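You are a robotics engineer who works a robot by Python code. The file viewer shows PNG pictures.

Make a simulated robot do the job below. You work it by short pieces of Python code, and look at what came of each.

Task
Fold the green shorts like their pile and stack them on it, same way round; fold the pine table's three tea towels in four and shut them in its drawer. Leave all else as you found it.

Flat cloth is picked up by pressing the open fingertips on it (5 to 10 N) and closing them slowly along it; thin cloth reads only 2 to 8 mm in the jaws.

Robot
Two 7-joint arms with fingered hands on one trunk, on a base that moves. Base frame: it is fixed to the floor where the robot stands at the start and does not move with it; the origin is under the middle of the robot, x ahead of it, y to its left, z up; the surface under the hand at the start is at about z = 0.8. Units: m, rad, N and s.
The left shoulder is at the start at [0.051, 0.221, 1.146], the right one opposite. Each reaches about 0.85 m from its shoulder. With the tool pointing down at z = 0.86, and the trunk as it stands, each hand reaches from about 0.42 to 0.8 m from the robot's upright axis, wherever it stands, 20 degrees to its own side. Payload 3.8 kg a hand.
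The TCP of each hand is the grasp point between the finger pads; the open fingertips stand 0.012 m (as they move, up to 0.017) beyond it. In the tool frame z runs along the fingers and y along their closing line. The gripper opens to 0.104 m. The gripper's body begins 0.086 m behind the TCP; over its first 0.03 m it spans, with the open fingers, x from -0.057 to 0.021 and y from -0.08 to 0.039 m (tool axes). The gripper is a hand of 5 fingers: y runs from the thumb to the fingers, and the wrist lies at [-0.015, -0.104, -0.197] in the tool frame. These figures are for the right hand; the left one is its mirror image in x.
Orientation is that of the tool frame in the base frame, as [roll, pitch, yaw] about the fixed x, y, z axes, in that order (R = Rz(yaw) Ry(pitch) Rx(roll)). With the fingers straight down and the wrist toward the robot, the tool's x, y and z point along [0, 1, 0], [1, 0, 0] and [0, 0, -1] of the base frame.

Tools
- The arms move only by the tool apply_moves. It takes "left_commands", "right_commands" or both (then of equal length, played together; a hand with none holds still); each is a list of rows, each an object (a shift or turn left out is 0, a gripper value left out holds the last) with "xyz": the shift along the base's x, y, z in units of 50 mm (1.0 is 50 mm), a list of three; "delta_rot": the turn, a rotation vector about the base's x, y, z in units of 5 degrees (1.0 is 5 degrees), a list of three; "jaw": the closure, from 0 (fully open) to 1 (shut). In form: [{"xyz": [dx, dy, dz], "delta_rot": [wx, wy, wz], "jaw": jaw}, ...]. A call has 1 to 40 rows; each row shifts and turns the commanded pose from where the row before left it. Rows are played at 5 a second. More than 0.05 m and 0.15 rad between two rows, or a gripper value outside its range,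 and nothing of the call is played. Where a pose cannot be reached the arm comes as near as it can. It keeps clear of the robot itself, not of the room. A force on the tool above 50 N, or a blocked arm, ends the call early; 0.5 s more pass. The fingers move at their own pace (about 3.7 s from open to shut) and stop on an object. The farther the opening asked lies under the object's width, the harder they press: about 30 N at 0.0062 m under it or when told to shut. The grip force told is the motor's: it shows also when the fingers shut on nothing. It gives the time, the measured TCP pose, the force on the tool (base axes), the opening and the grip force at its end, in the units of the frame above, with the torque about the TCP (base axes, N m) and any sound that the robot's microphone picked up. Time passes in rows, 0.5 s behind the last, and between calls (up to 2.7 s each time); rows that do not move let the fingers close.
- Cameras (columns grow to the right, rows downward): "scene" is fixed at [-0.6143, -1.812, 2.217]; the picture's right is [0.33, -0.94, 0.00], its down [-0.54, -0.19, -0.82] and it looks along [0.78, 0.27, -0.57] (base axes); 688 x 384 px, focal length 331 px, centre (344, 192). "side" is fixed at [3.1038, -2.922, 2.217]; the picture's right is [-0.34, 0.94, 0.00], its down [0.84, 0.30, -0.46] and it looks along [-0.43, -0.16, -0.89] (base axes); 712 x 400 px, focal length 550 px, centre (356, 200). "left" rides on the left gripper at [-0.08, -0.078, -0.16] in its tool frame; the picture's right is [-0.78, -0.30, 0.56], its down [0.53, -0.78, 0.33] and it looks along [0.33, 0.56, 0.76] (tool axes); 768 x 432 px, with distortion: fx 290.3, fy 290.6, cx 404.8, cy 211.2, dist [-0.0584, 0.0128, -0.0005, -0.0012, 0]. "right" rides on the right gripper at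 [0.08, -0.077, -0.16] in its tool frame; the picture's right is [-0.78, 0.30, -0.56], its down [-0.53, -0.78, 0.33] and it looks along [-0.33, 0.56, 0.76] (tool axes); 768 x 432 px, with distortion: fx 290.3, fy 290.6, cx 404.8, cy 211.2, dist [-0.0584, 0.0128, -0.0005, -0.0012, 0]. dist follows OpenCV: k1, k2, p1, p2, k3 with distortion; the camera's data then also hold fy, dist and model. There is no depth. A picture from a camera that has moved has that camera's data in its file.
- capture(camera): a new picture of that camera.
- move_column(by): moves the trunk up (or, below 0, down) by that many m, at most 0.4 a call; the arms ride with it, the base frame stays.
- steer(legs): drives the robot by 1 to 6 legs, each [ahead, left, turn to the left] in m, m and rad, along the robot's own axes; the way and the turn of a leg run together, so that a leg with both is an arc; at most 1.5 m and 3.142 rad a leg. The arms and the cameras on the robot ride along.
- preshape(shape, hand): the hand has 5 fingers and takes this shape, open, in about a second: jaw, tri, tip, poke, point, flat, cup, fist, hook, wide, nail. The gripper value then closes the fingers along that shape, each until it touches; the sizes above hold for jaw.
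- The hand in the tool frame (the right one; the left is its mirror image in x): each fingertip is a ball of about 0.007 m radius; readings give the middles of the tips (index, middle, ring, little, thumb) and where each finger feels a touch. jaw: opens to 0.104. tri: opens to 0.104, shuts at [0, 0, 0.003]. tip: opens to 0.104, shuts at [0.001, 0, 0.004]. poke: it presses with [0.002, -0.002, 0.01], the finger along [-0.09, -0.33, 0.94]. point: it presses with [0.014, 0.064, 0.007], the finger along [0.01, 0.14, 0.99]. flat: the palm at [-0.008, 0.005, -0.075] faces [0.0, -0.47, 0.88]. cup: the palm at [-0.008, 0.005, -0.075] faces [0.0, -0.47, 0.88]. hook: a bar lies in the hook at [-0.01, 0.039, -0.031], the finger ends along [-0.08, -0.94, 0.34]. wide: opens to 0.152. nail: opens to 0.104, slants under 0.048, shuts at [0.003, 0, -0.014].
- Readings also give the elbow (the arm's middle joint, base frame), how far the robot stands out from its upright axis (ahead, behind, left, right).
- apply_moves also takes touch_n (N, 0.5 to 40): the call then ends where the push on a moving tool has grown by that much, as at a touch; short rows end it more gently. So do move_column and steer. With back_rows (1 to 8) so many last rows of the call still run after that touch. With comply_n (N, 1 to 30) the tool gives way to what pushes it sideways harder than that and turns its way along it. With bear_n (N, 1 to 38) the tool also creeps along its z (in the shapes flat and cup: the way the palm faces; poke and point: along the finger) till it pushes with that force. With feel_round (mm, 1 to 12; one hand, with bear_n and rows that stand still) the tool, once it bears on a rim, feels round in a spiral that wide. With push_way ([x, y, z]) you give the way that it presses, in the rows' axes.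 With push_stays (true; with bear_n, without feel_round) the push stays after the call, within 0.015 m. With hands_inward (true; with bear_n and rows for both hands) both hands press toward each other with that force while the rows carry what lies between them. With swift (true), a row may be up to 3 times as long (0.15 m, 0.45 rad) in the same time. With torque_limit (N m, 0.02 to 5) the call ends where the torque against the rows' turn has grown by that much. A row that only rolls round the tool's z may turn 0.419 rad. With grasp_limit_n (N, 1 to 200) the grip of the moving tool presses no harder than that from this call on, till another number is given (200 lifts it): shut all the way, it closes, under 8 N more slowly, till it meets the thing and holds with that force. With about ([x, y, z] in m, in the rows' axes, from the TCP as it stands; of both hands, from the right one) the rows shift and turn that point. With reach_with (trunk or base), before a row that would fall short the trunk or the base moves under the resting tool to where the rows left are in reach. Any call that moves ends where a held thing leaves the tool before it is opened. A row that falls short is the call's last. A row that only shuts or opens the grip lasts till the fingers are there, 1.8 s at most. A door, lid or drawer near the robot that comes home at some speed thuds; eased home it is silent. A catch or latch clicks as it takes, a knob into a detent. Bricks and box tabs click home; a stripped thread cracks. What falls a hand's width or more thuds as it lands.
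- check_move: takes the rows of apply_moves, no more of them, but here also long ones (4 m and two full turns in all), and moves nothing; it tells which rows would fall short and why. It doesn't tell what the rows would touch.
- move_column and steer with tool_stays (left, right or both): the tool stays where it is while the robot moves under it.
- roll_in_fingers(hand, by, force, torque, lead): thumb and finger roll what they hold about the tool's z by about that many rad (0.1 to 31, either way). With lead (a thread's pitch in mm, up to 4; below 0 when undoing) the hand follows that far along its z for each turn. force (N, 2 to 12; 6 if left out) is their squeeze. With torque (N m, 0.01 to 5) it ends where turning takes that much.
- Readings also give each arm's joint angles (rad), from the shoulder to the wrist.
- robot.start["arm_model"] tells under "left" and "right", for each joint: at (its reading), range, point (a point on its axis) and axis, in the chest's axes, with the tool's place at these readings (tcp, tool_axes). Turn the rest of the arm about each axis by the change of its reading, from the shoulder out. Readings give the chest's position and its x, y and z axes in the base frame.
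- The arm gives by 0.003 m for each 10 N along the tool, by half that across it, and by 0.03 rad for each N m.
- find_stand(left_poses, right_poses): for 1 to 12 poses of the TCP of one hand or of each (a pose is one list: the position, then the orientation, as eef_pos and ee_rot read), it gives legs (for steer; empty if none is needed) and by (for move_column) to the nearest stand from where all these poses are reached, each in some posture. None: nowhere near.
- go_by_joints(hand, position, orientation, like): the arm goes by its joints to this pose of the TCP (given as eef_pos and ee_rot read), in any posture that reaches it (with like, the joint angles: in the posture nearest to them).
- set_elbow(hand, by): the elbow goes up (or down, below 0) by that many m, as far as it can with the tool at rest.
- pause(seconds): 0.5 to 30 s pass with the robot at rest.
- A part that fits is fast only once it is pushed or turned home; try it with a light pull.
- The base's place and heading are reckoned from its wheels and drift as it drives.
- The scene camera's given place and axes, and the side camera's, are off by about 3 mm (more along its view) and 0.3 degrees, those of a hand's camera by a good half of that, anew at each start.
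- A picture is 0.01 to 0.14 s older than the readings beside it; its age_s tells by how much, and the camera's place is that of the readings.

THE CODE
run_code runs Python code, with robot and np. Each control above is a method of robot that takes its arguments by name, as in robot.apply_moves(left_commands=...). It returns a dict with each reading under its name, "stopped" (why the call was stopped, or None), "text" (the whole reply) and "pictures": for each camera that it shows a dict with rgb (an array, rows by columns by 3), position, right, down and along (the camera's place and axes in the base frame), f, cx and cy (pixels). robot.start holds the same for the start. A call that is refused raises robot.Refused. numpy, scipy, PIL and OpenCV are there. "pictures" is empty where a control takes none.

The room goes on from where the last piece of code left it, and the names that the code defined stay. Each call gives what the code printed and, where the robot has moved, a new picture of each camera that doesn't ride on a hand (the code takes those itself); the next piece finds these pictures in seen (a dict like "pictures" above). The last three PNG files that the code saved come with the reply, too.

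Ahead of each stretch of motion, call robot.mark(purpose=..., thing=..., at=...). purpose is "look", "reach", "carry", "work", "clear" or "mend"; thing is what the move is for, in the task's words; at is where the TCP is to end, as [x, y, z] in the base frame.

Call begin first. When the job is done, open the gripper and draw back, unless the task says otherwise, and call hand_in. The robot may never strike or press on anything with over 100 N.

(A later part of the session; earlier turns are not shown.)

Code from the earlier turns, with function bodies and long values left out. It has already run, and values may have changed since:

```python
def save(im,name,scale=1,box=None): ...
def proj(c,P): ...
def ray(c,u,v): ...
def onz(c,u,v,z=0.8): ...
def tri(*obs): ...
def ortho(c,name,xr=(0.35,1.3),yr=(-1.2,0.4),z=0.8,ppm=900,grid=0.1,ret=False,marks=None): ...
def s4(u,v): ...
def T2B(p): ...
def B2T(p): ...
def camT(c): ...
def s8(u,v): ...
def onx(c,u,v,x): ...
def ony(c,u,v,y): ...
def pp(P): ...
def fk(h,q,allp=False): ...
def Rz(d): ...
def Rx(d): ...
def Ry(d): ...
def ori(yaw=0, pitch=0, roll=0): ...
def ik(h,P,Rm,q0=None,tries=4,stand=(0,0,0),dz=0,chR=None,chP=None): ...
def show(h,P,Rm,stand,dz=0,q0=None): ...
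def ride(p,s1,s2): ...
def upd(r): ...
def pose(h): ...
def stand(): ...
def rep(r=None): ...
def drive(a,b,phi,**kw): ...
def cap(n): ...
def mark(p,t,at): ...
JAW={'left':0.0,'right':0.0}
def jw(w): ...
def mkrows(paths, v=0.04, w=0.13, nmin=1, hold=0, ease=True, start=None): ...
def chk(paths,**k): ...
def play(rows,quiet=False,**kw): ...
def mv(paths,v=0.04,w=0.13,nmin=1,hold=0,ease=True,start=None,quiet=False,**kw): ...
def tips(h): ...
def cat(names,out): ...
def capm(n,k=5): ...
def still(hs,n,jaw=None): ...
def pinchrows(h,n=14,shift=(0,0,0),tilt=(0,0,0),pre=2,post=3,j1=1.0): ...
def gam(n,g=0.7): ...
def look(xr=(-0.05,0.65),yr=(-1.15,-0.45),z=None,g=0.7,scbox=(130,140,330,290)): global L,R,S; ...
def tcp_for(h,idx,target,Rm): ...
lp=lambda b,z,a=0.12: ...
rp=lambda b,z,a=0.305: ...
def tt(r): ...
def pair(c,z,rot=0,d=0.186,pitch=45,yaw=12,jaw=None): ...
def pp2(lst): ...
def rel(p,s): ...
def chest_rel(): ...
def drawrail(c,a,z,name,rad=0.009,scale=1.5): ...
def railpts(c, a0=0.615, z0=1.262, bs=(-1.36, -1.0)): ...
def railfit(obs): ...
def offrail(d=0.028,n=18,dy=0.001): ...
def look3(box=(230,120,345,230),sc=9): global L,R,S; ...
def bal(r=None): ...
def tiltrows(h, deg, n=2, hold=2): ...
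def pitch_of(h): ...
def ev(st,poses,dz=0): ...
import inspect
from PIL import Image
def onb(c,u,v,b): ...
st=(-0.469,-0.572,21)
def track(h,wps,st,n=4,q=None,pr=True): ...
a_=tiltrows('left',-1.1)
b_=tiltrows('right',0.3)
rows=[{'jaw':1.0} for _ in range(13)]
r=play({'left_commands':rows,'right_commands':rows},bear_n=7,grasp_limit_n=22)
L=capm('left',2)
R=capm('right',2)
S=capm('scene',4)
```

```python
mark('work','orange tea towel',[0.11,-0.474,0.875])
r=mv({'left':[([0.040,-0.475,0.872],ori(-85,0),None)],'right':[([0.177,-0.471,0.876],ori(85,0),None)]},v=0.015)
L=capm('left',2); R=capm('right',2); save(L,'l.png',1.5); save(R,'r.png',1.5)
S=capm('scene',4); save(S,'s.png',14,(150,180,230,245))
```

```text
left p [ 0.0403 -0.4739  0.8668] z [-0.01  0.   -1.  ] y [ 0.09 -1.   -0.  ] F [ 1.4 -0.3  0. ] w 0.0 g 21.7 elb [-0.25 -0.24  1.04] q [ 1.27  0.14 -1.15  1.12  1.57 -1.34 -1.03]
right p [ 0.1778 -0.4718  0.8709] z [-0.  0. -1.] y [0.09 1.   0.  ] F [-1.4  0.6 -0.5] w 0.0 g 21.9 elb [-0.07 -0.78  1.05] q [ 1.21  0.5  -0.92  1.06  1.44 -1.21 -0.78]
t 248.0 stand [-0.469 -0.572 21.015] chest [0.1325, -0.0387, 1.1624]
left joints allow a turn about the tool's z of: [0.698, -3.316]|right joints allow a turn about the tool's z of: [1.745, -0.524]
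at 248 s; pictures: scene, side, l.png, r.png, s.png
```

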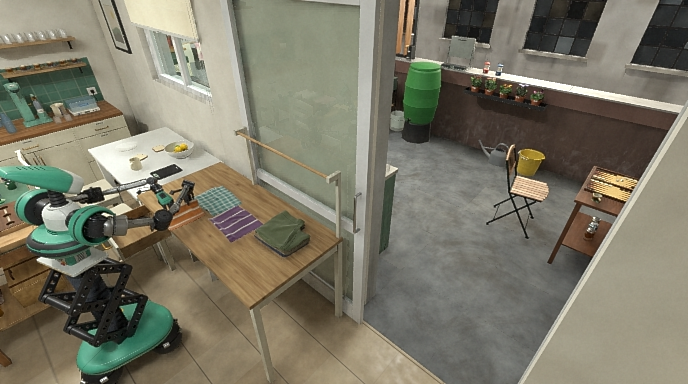

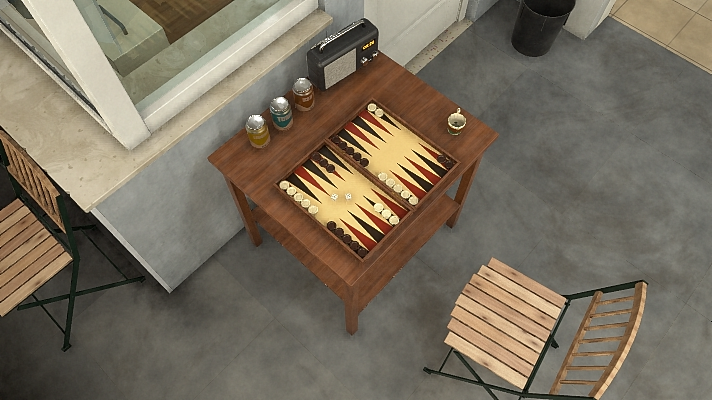

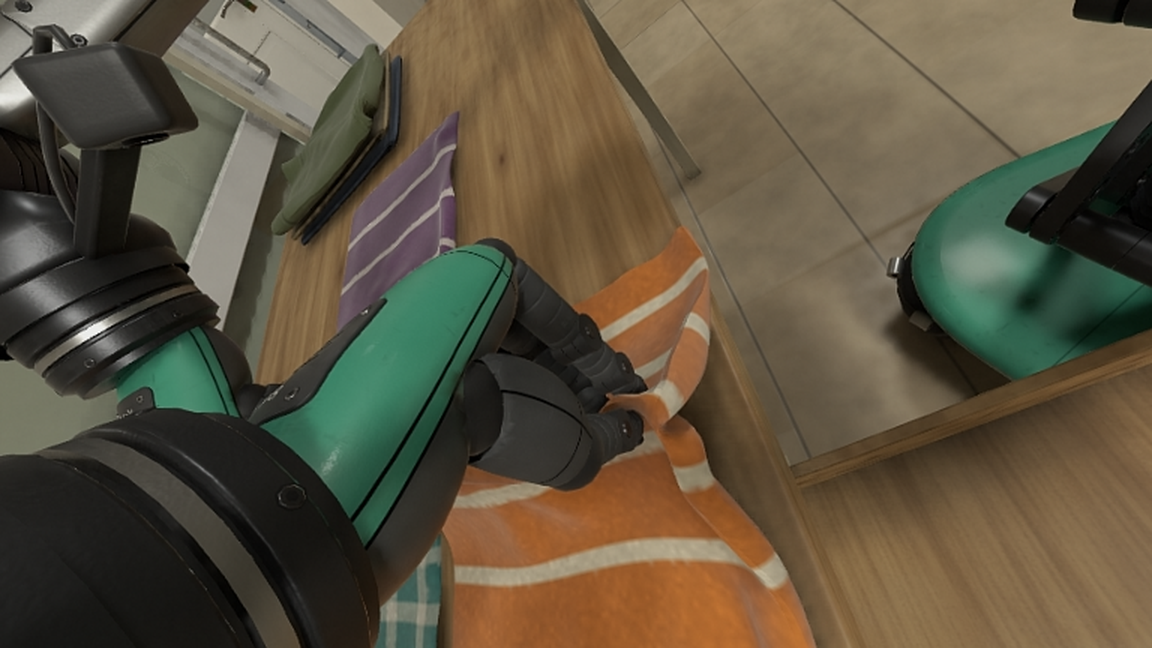

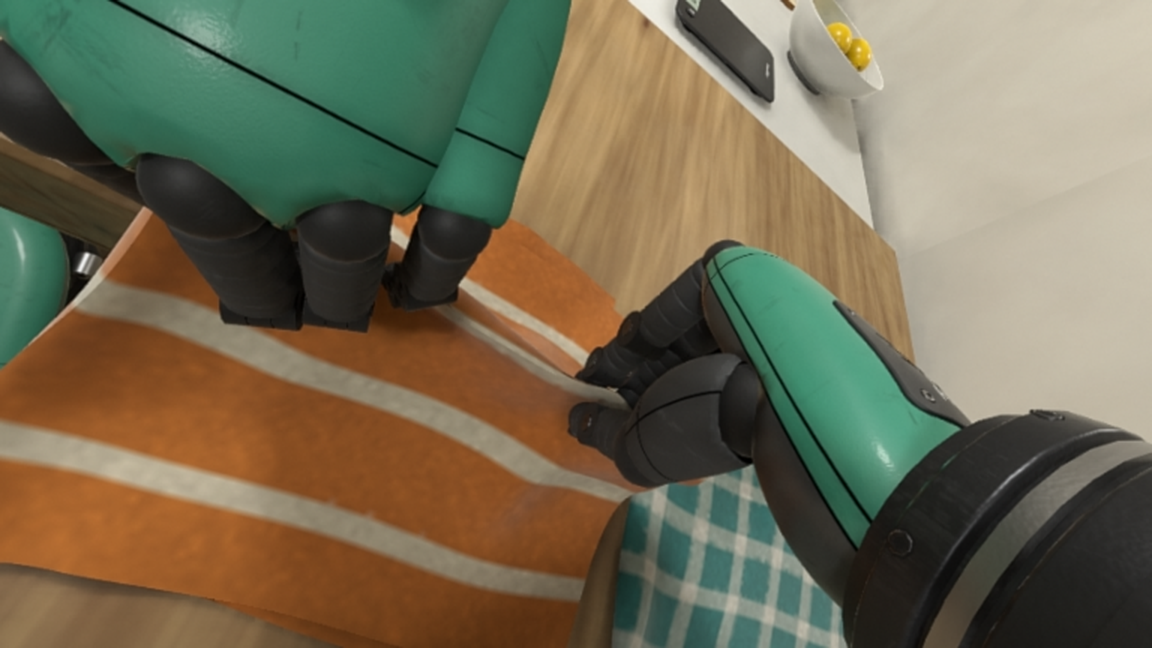

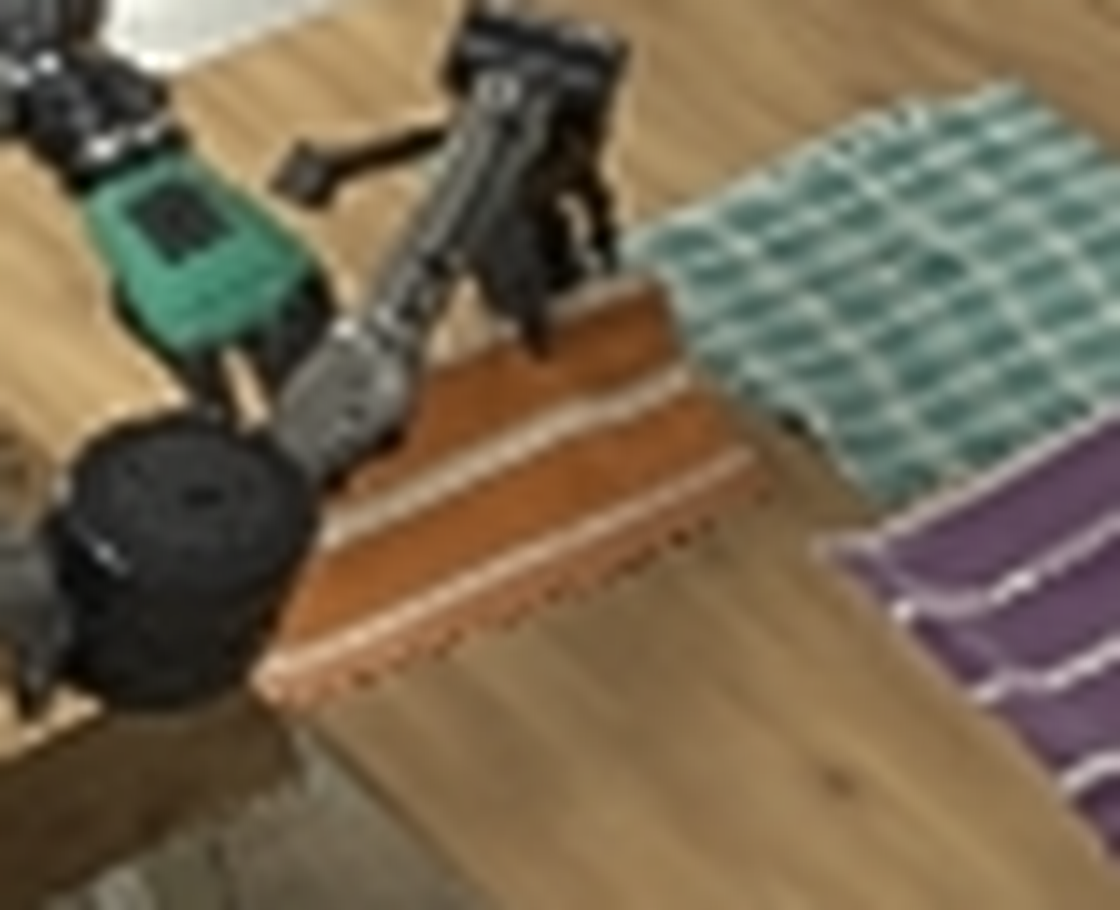

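```python
mark('work','orange tea towel',[0.11,-0.474,0.965])
P={'left':[([0.034,-0.470,0.962],ori(-85,0),None)],'right':[([0.170,-0.467,0.966],ori(85,0),None)]}
c=chk(P,v=0.02)
if 'every row is in reach' in c['text']:
    r=mv(P,v=0.02)
L=capm('left',2); R=capm('right',2); save(L,'l.png',1.5); save(R,'r.png',1.5)
S=capm('scene',4); save(S,'s.png',14,(150,165,230,235))
```

```text
6 rows; every row is in reach
left fingertips at the last pose, as now bent (base frame): [[0.618, -0.141, 0.958], [0.636, -0.147, 0.958], [0.65, -0.151, 0.961], [0.664, -0.157, 0.974], [0.631, -0.13, 0.959]]
right fingertips at the last pose, as now bent (base frame): [[0.747, -0.187, 0.961], [0.762, -0.2, 0.962], [0.774, -0.206, 0.966], [0.789, -0.212, 0.979], [0.745, -0.202, 0.963]]
left p [ 0.0332 -0.4693  0.9624] z [ 0. -0. -1.] y [ 0.09 -1.    0.  ] F [ 1.  -0.2 -0.1] w 0.0 g 22.5 elb [-0.25 -0.22  1.08] q [ 1.39  0.18 -1.09  1.23  1.64 -1.44 -0.9 ]
right p [ 0.1696 -0.4672  0.9663] z [ 0.   -0.01 -1.  ] y [ 0.09  1.   -0.01] F [-0.5  0.4 -0.5] w 0.0 g 22.5 elb [-0.06 -0.79  1.08] q [ 1.33  0.52 -0.88  1.16  1.44 -1.36 -0.64]
t 249.6 stand [-0.469 -0.573 21.015] chest [0.1323, -0.0385, 1.1628]
left joints allow a turn about the tool's z of: [0.873, -3.316]|right joints allow a turn about the tool's z of: [1.745, -0.698]
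at 251 s; pictures: scene, side, l.png, r.png, s.png
```

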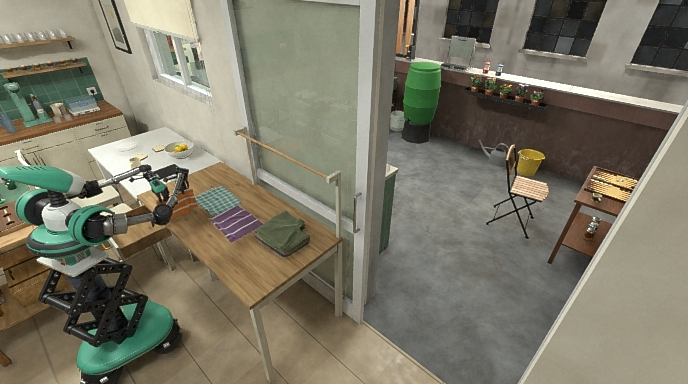

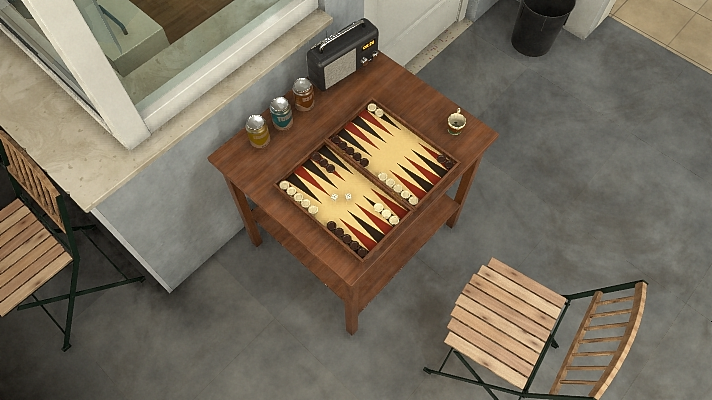

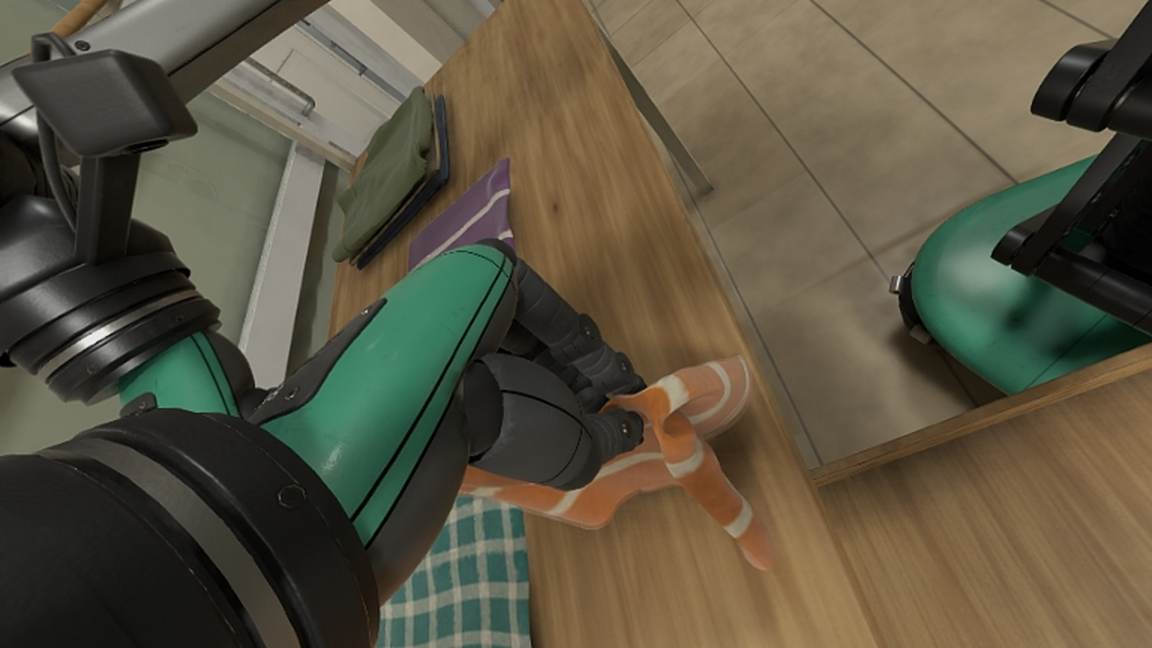

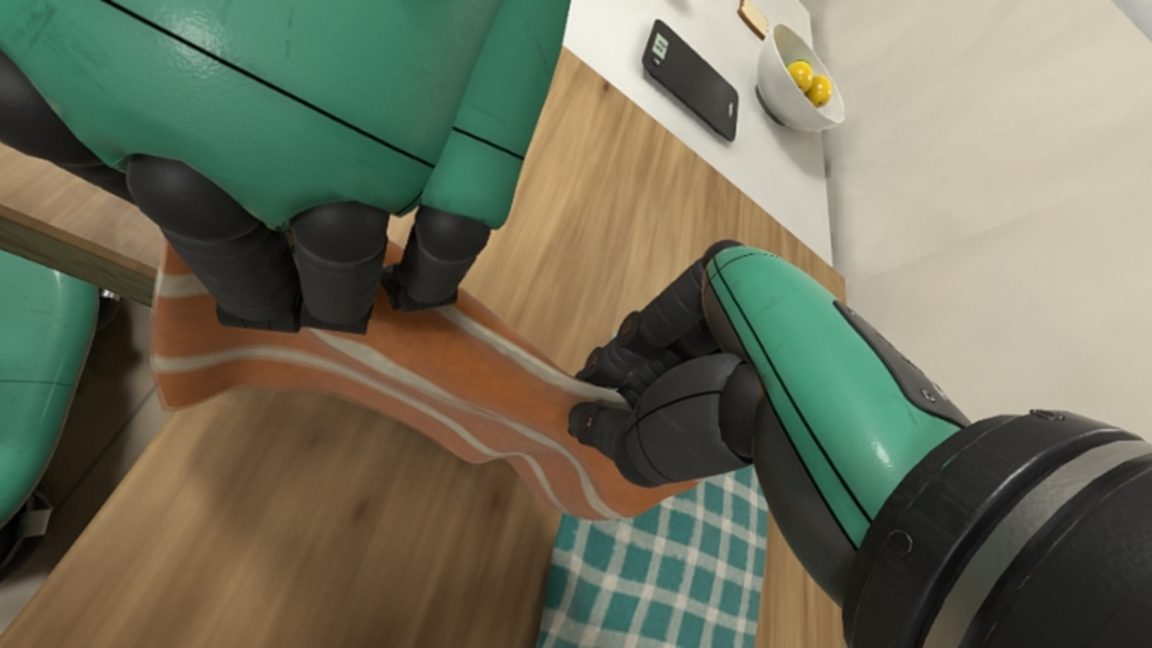

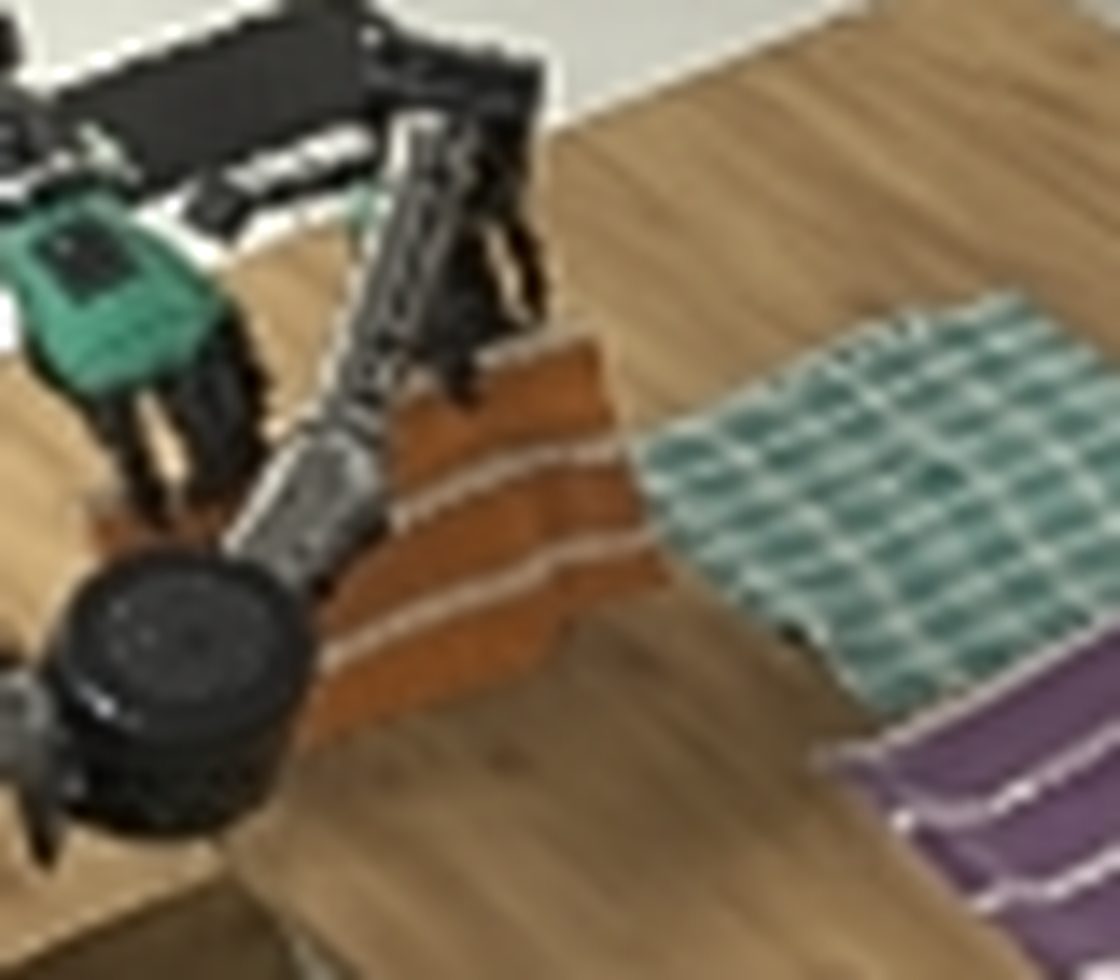

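```python
print('right flap near corner',tri((L,742/1.5,355/1.5),(R,165/1.5,410/1.5)))
for z in [0.83,0.84,0.85,0.86]: 
    p=onz(L,770/1.5,570/1.5,z); print(z,p,np.linalg.norm(p-pose('left')[0]))
def duo(aL,b,z,tilt=0,jaw=None,sp=0.136,dz=0.004,db=0.002):
    return ([aL,b,z],Rx(-tilt)@ori(-85),jaw),([aL+sp,b+db,z+dz],Rx(-tilt)@ori(85),jaw)
def duos(lst): return {'left':[x[0] for x in lst],'right':[x[1] for x in lst]}
AL=-0.228
Pin=duos([duo(-0.20,-0.53,0.945),duo(AL,-0.535,0.90),duo(AL,-0.535,0.805)])
Play=duos([duo(AL,-0.44,0.787,5),duo(AL,-0.375,0.757,10),duo(AL,-0.32,0.707,10),duo(AL,-0.172,0.697,5)])
Pall={h:Pin[h]+Play[h] for h in Pin}
track('left',Pall['left'],st); track('right',Pall['right'],st)
c=chk(Pall,v=0.035)
```

```text
right flap near corner (array([ 0.0034, -0.5184,  0.8173]), [0.0017352863052862205, 0.0017352863052863129])
0.83 [ 0.0349 -0.386   0.83  ] 0.1564684720020425
0.84 [ 0.0319 -0.3864  0.84  ] 0.14784532389289373
0.85 [ 0.0288 -0.3869  0.85  ] 0.13947337377941105
0.86 [ 0.0258 -0.3873  0.86  ] 0.13140064429029227
l [-0.2  -0.53  0.94] err 0.000 0.00 q [ 1.17  0.54 -1.15  2.26  1.45 -1.32 -0.27] elb [-0.33 -0.15  1.03] wr [-0.19 -0.42  1.14]
l [-0.23 -0.54  0.9 ] err 0.000 0.00 q [ 1.07  0.59 -1.25  2.34  1.31 -1.25 -0.26] elb [-0.35 -0.14  1.01] wr [-0.22 -0.43  1.1 ]
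l [-0.23 -0.54  0.8 ] err 0.000 0.00 q [ 0.93  0.63 -1.39  2.22  1.14 -1.09 -0.41] elb [-0.38 -0.14  0.98] wr [-0.22 -0.43  1.  ]
l [-0.23 -0.44  0.79] err 0.000 0.00 q [ 0.86  0.95 -1.3   2.2   1.47 -0.95 -0.84] elb [-0.46 -0.09  1.02] wr [-0.22 -0.32  0.97]
l [-0.23 -0.38  0.76] err 0.000 0.00 q [ 0.77  1.09 -1.23  2.04  1.78 -0.92 -1.26] elb [-0.5  -0.08  1.03] wr [-0.22 -0.24  0.93]
l [-0.23 -0.32  0.71] err 0.000 0.00 q [ 0.7   1.08 -1.21  1.83  1.9  -0.95 -1.54] elb [-0.5  -0.08  1.03] wr [-0.22 -0.18  0.88]
l [-0.23 -0.17  0.7 ] err 0.000 0.00 q [ 0.74  1.15 -1.14  1.51  2.02 -1.17 -1.84] elb [-0.51 -0.08  1.04] wr [-0.22 -0.05  0.88]
r [-0.06 -0.53  0.95] err 0.000 0.00 q [ 0.95  1.06 -0.8   2.28  1.4  -1.21 -0.07] elb [-0.14 -0.94  1.06] wr [-0.06 -0.63  1.15]
r [-0.09 -0.53  0.9 ] err 0.000 0.00 q [ 0.83  1.12 -0.86  2.36  1.28 -1.09 -0.04] elb [-0.15 -0.96  1.06] wr [-0.09 -0.64  1.1 ]
r [-0.09 -0.53  0.81] err 0.000 0.00 q [ 0.67  1.08 -0.98  2.24  1.08 -0.91 -0.11] elb [-0.17 -0.96  1.03] wr [-0.09 -0.64  1.01]
r [-0.09 -0.44  0.79] err 0.000 0.00 q [ 0.82  0.67 -1.11  2.    0.89 -1.14  0.01] elb [-0.13 -0.85  0.97] wr [-0.09 -0.53  1.  ]
r [-0.09 -0.37  0.76] err 0.000 0.00 q [ 0.89  0.39 -1.19  1.72  0.82 -1.2   0.03] elb [-0.13 -0.77  0.96] wr [-0.09 -0.44  0.97]
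r [-0.09 -0.32  0.71] err 0.000 0.00 q [ 0.89  0.19 -1.25  1.41  0.77 -1.08 -0.02] elb [-0.14 -0.71  0.95] wr [-0.09 -0.39  0.92]
r [-0.09 -0.17  0.7 ] err 0.004 0.02 q [ 1.16 -0.35 -1.57  0.57  1.22 -0.68 -0.18] elb [-0.18 -0.56  1.02] wr [-0.09 -0.26  0.91]
24 rows; right hand would fall short: row 24 (row 24: the arm would meet the robot's body; short by 0.004 m and 0.0 rad; the last pose is in reach with the trunk moved by -0.05 m; with reach_with the robot looks for a place from which the rows are in reach)
left fingertips at the last pose, as now bent (base frame): [[0.495, 0.235, 0.693], [0.513, 0.229, 0.693], [0.527, 0.225, 0.695], [0.542, 0.22, 0.708], [0.508, 0.246, 0.692]]
right fingertips at the last pose, as now bent (base frame): [[0.624, 0.189, 0.695], [0.639, 0.176, 0.697], [0.651, 0.17, 0.701], [0.667, 0.165, 0.714], [0.622, 0.174, 0.699]]
at 251 s; pictures: scene, side
```

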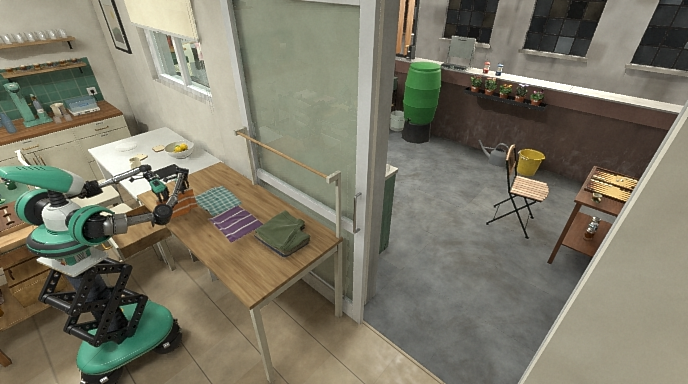

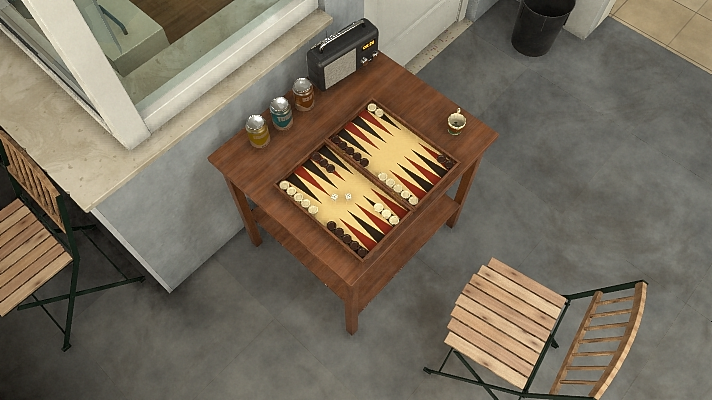

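```python
Pin=duos([duo(-0.205,-0.54,0.965),duo(AL,-0.55,0.92),duo(AL,-0.55,0.805)])
Play=duos([duo(AL,-0.44,0.787,5),duo(AL,-0.375,0.757,10),duo(AL,-0.32,0.707,8),duo(AL,-0.178,0.697,0)])
c=chk({h:Pin[h]+Play[h] for h in Pin},v=0.035)
if 'every row is in reach' in c['text']:
    mark('carry','orange tea towel',[-0.16,-0.178,0.70])
    r=mv(Pin,v=0.035)
L=capm('left',2); R=capm('right',2); save(L,'l.png',1.5); save(R,'r.png',1.5)
S=capm('scene',4); save(S,'s.png',9,(80,170,200,290))
```

```text
25 rows; every row is in reach
left fingertips at the last pose, as now bent (base frame): [[0.493, 0.23, 0.692], [0.511, 0.224, 0.692], [0.525, 0.219, 0.696], [0.539, 0.214, 0.709], [0.506, 0.241, 0.693]]
right fingertips at the last pose, as now bent (base frame): [[0.621, 0.184, 0.696], [0.636, 0.171, 0.697], [0.648, 0.165, 0.701], [0.663, 0.159, 0.714], [0.619, 0.169, 0.698]]
left p [-0.2277 -0.5504  0.8039] z [-0. -0. -1.] y [ 0.08 -1.    0.  ] F [ 0.3 -0.1  0.1] w 0.0 g 21.9 elb [-0.37 -0.15  0.98] q [ 0.95  0.58 -1.44  2.2   1.11 -1.07 -0.36]
right p [-0.0917 -0.5486  0.8081] z [-0. -0. -1.] y [ 0.08  1.   -0.  ] F [-0.1  0.4 -0.7] w 0.0 g 22.0 elb [-0.17 -0.97  1.04] q [ 0.66  1.15 -0.99  2.27  1.11 -0.87 -0.14]
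t 254.0 stand [-0.469 -0.573 21.015] chest [0.1323, -0.0386, 1.1625]
left joints allow a turn about the tool's z of: [1.745, -1.222]|right joints allow a turn about the tool's z of: [1.745, -3.316]
at 255 s; pictures: scene, side, l.png, r.png, s.png
```

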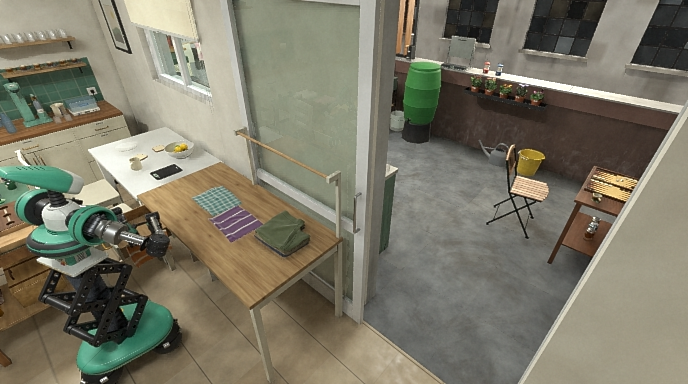

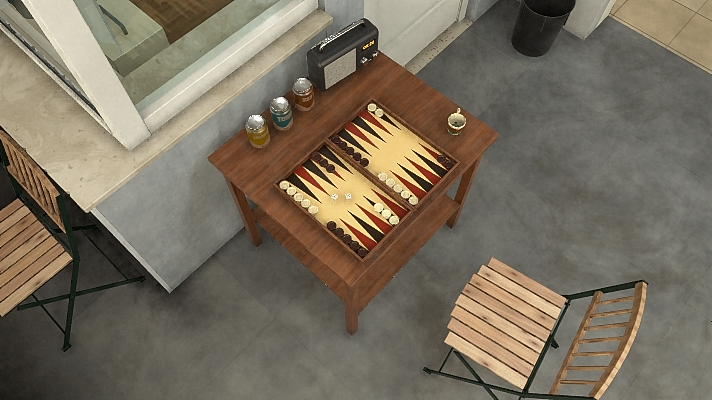

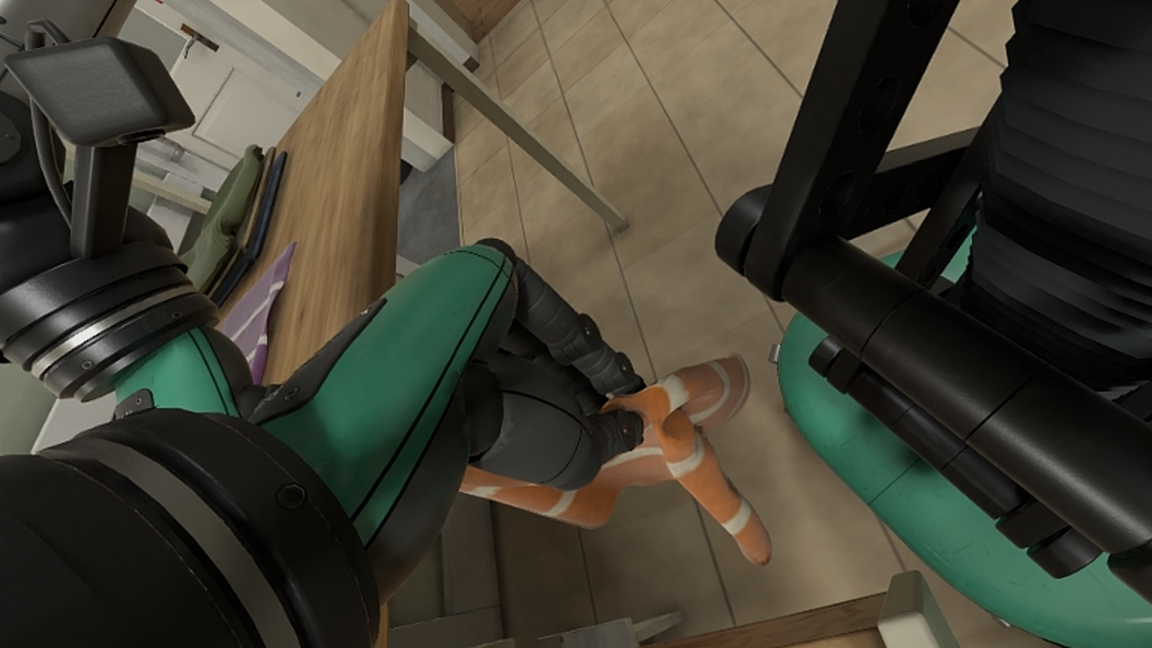

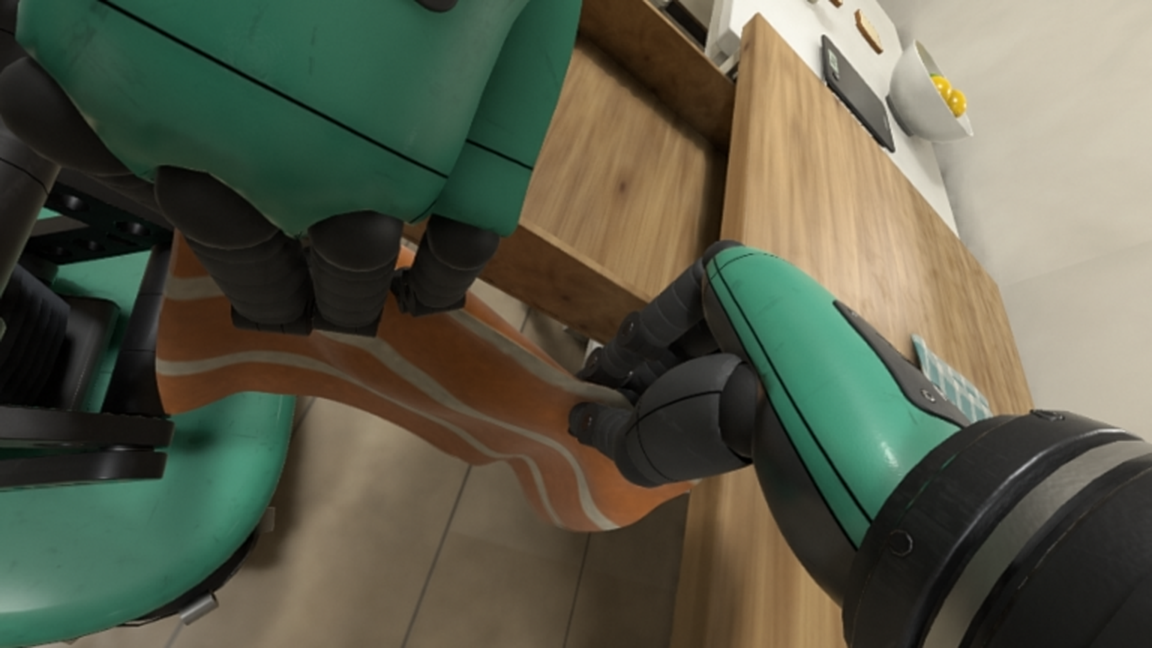

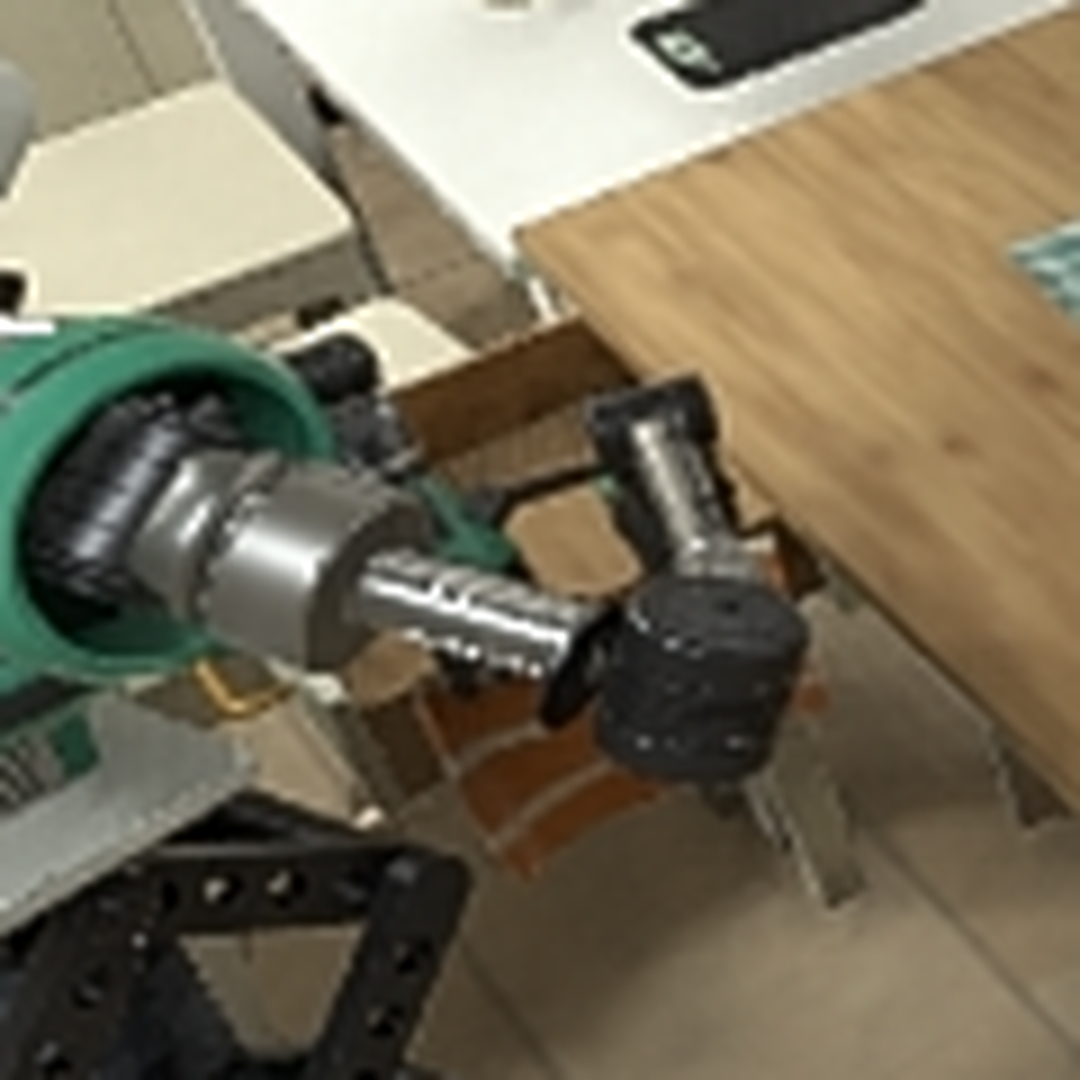

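```python
print('front inner top',onz(L,890/1.5,577/1.5,0.765),'wall top',onz(L,800/1.5,617/1.5,0.753))
mark('work','orange tea towel',[-0.16,-0.178,0.70])
r=mv(Play,v=0.02,hold=1)
print(r['stopped'])
L=capm('left',2); R=capm('right',2); save(L,'l.png',1.5); save(R,'r.png',1.5)
S=capm('scene',4); save(S,'s.png',9,(80,170,200,290))
```

```text
front inner top [-0.2948 -0.4593  0.765 ] wall top [-0.2557 -0.4523  0.753 ]
left p [-0.2277 -0.1779  0.6974] z [ 0.  0. -1.] y [ 0.09 -1.   -0.  ] F [ 0.4 -0.5  0. ] w 0.0 g 22.1 elb [-0.51 -0.07  1.06] q [ 0.79  1.18 -1.22  1.62  1.93 -1.08 -1.74]
right p [-0.0917 -0.1754  0.702 ] z [-0. -0. -1.] y [ 0.09  1.   -0.  ] F [-0.5  0.3  0. ] w 0.0 g 21.7 elb [-0.17 -0.58  1.  ] q [ 1.07 -0.27 -1.4   0.7   1.03 -0.68 -0.18]
t 260.5 stand [-0.469 -0.573 21.015] chest [0.1323, -0.0386, 1.1621]
left joints allow a turn about the tool's z of: [1.745, -0.873]|right joints allow a turn about the tool's z of: [0.698, 0.0]
None
at 260 s; pictures: scene, side, l.png, r.png, s.png
```

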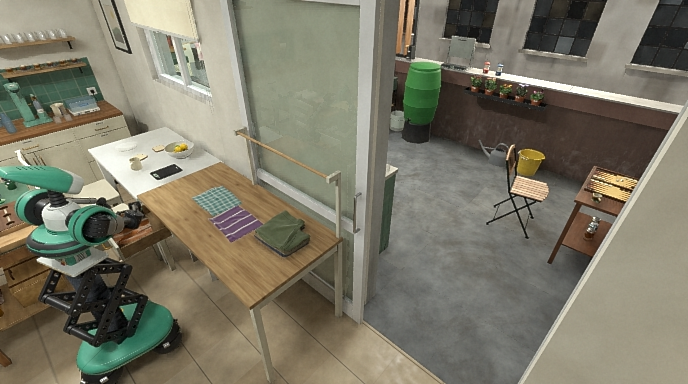

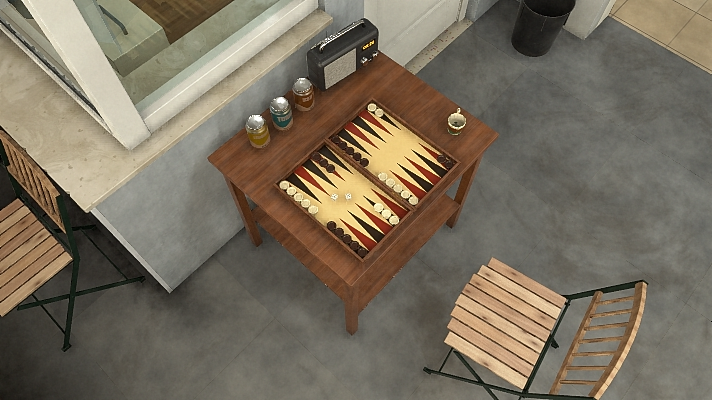

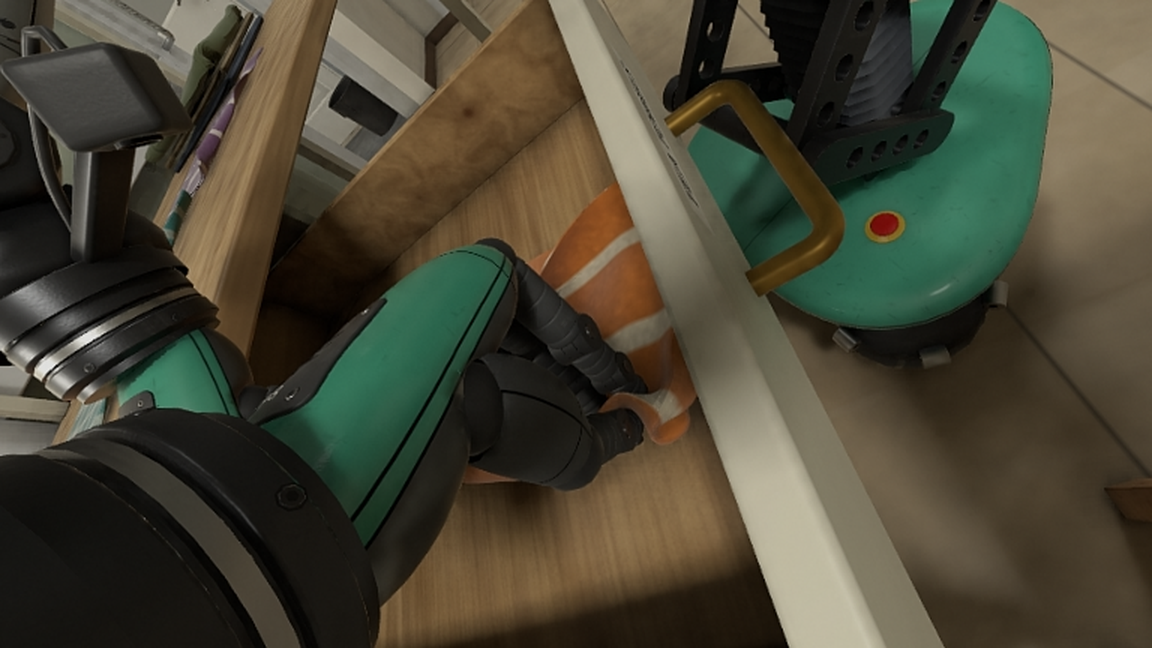

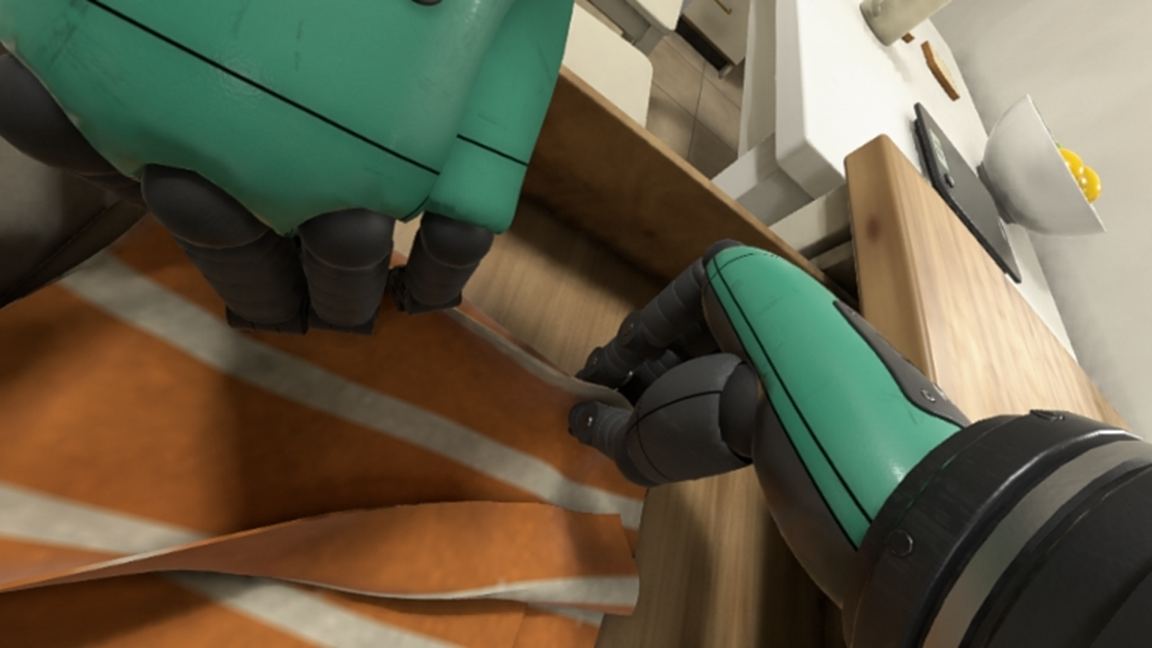

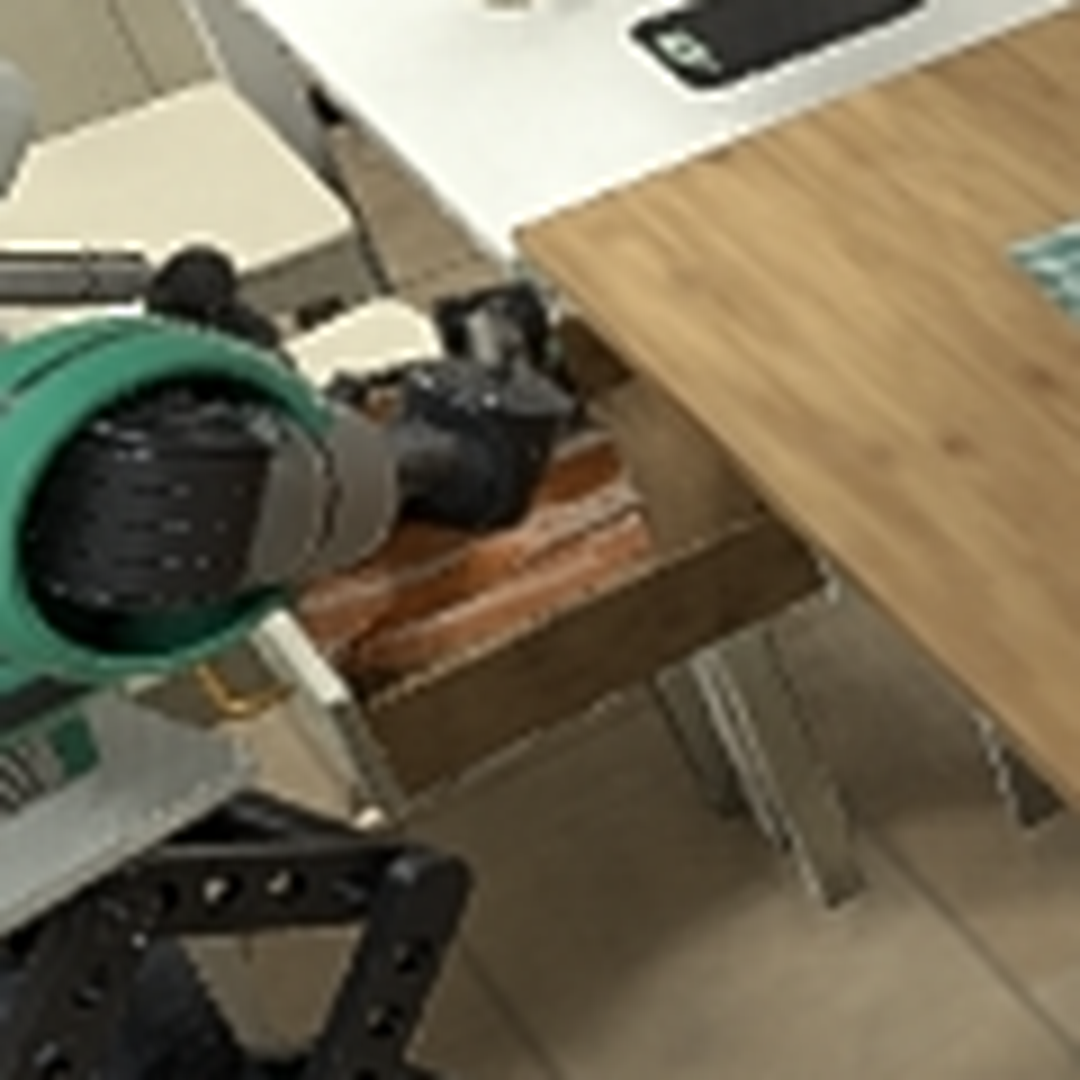

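```python
ortho(R,'or.png',xr=(-0.32,0.03),yr=(-0.45,-0.08),z=0.68,ppm=1800,grid=0.05); ortho(L,'ol.png',xr=(-0.32,0.03),yr=(-0.45,-0.08),z=0.68,ppm=1800,grid=0.05)
cat(['ol.png','or.png'],'o.png')
S=capm('scene',8); ortho(S,'os.png',xr=(-0.32,0.03),yr=(-0.45,-0.08),z=0.68,ppm=1800,grid=0.05)
save(S,'s.png',20,(105,212,165,255)); Image.open('o.png').save('o2.png'); Image.open('os.png').save('os2.png')
```

```text
at 260 s; pictures: s.png, o2.png, os2.png
```

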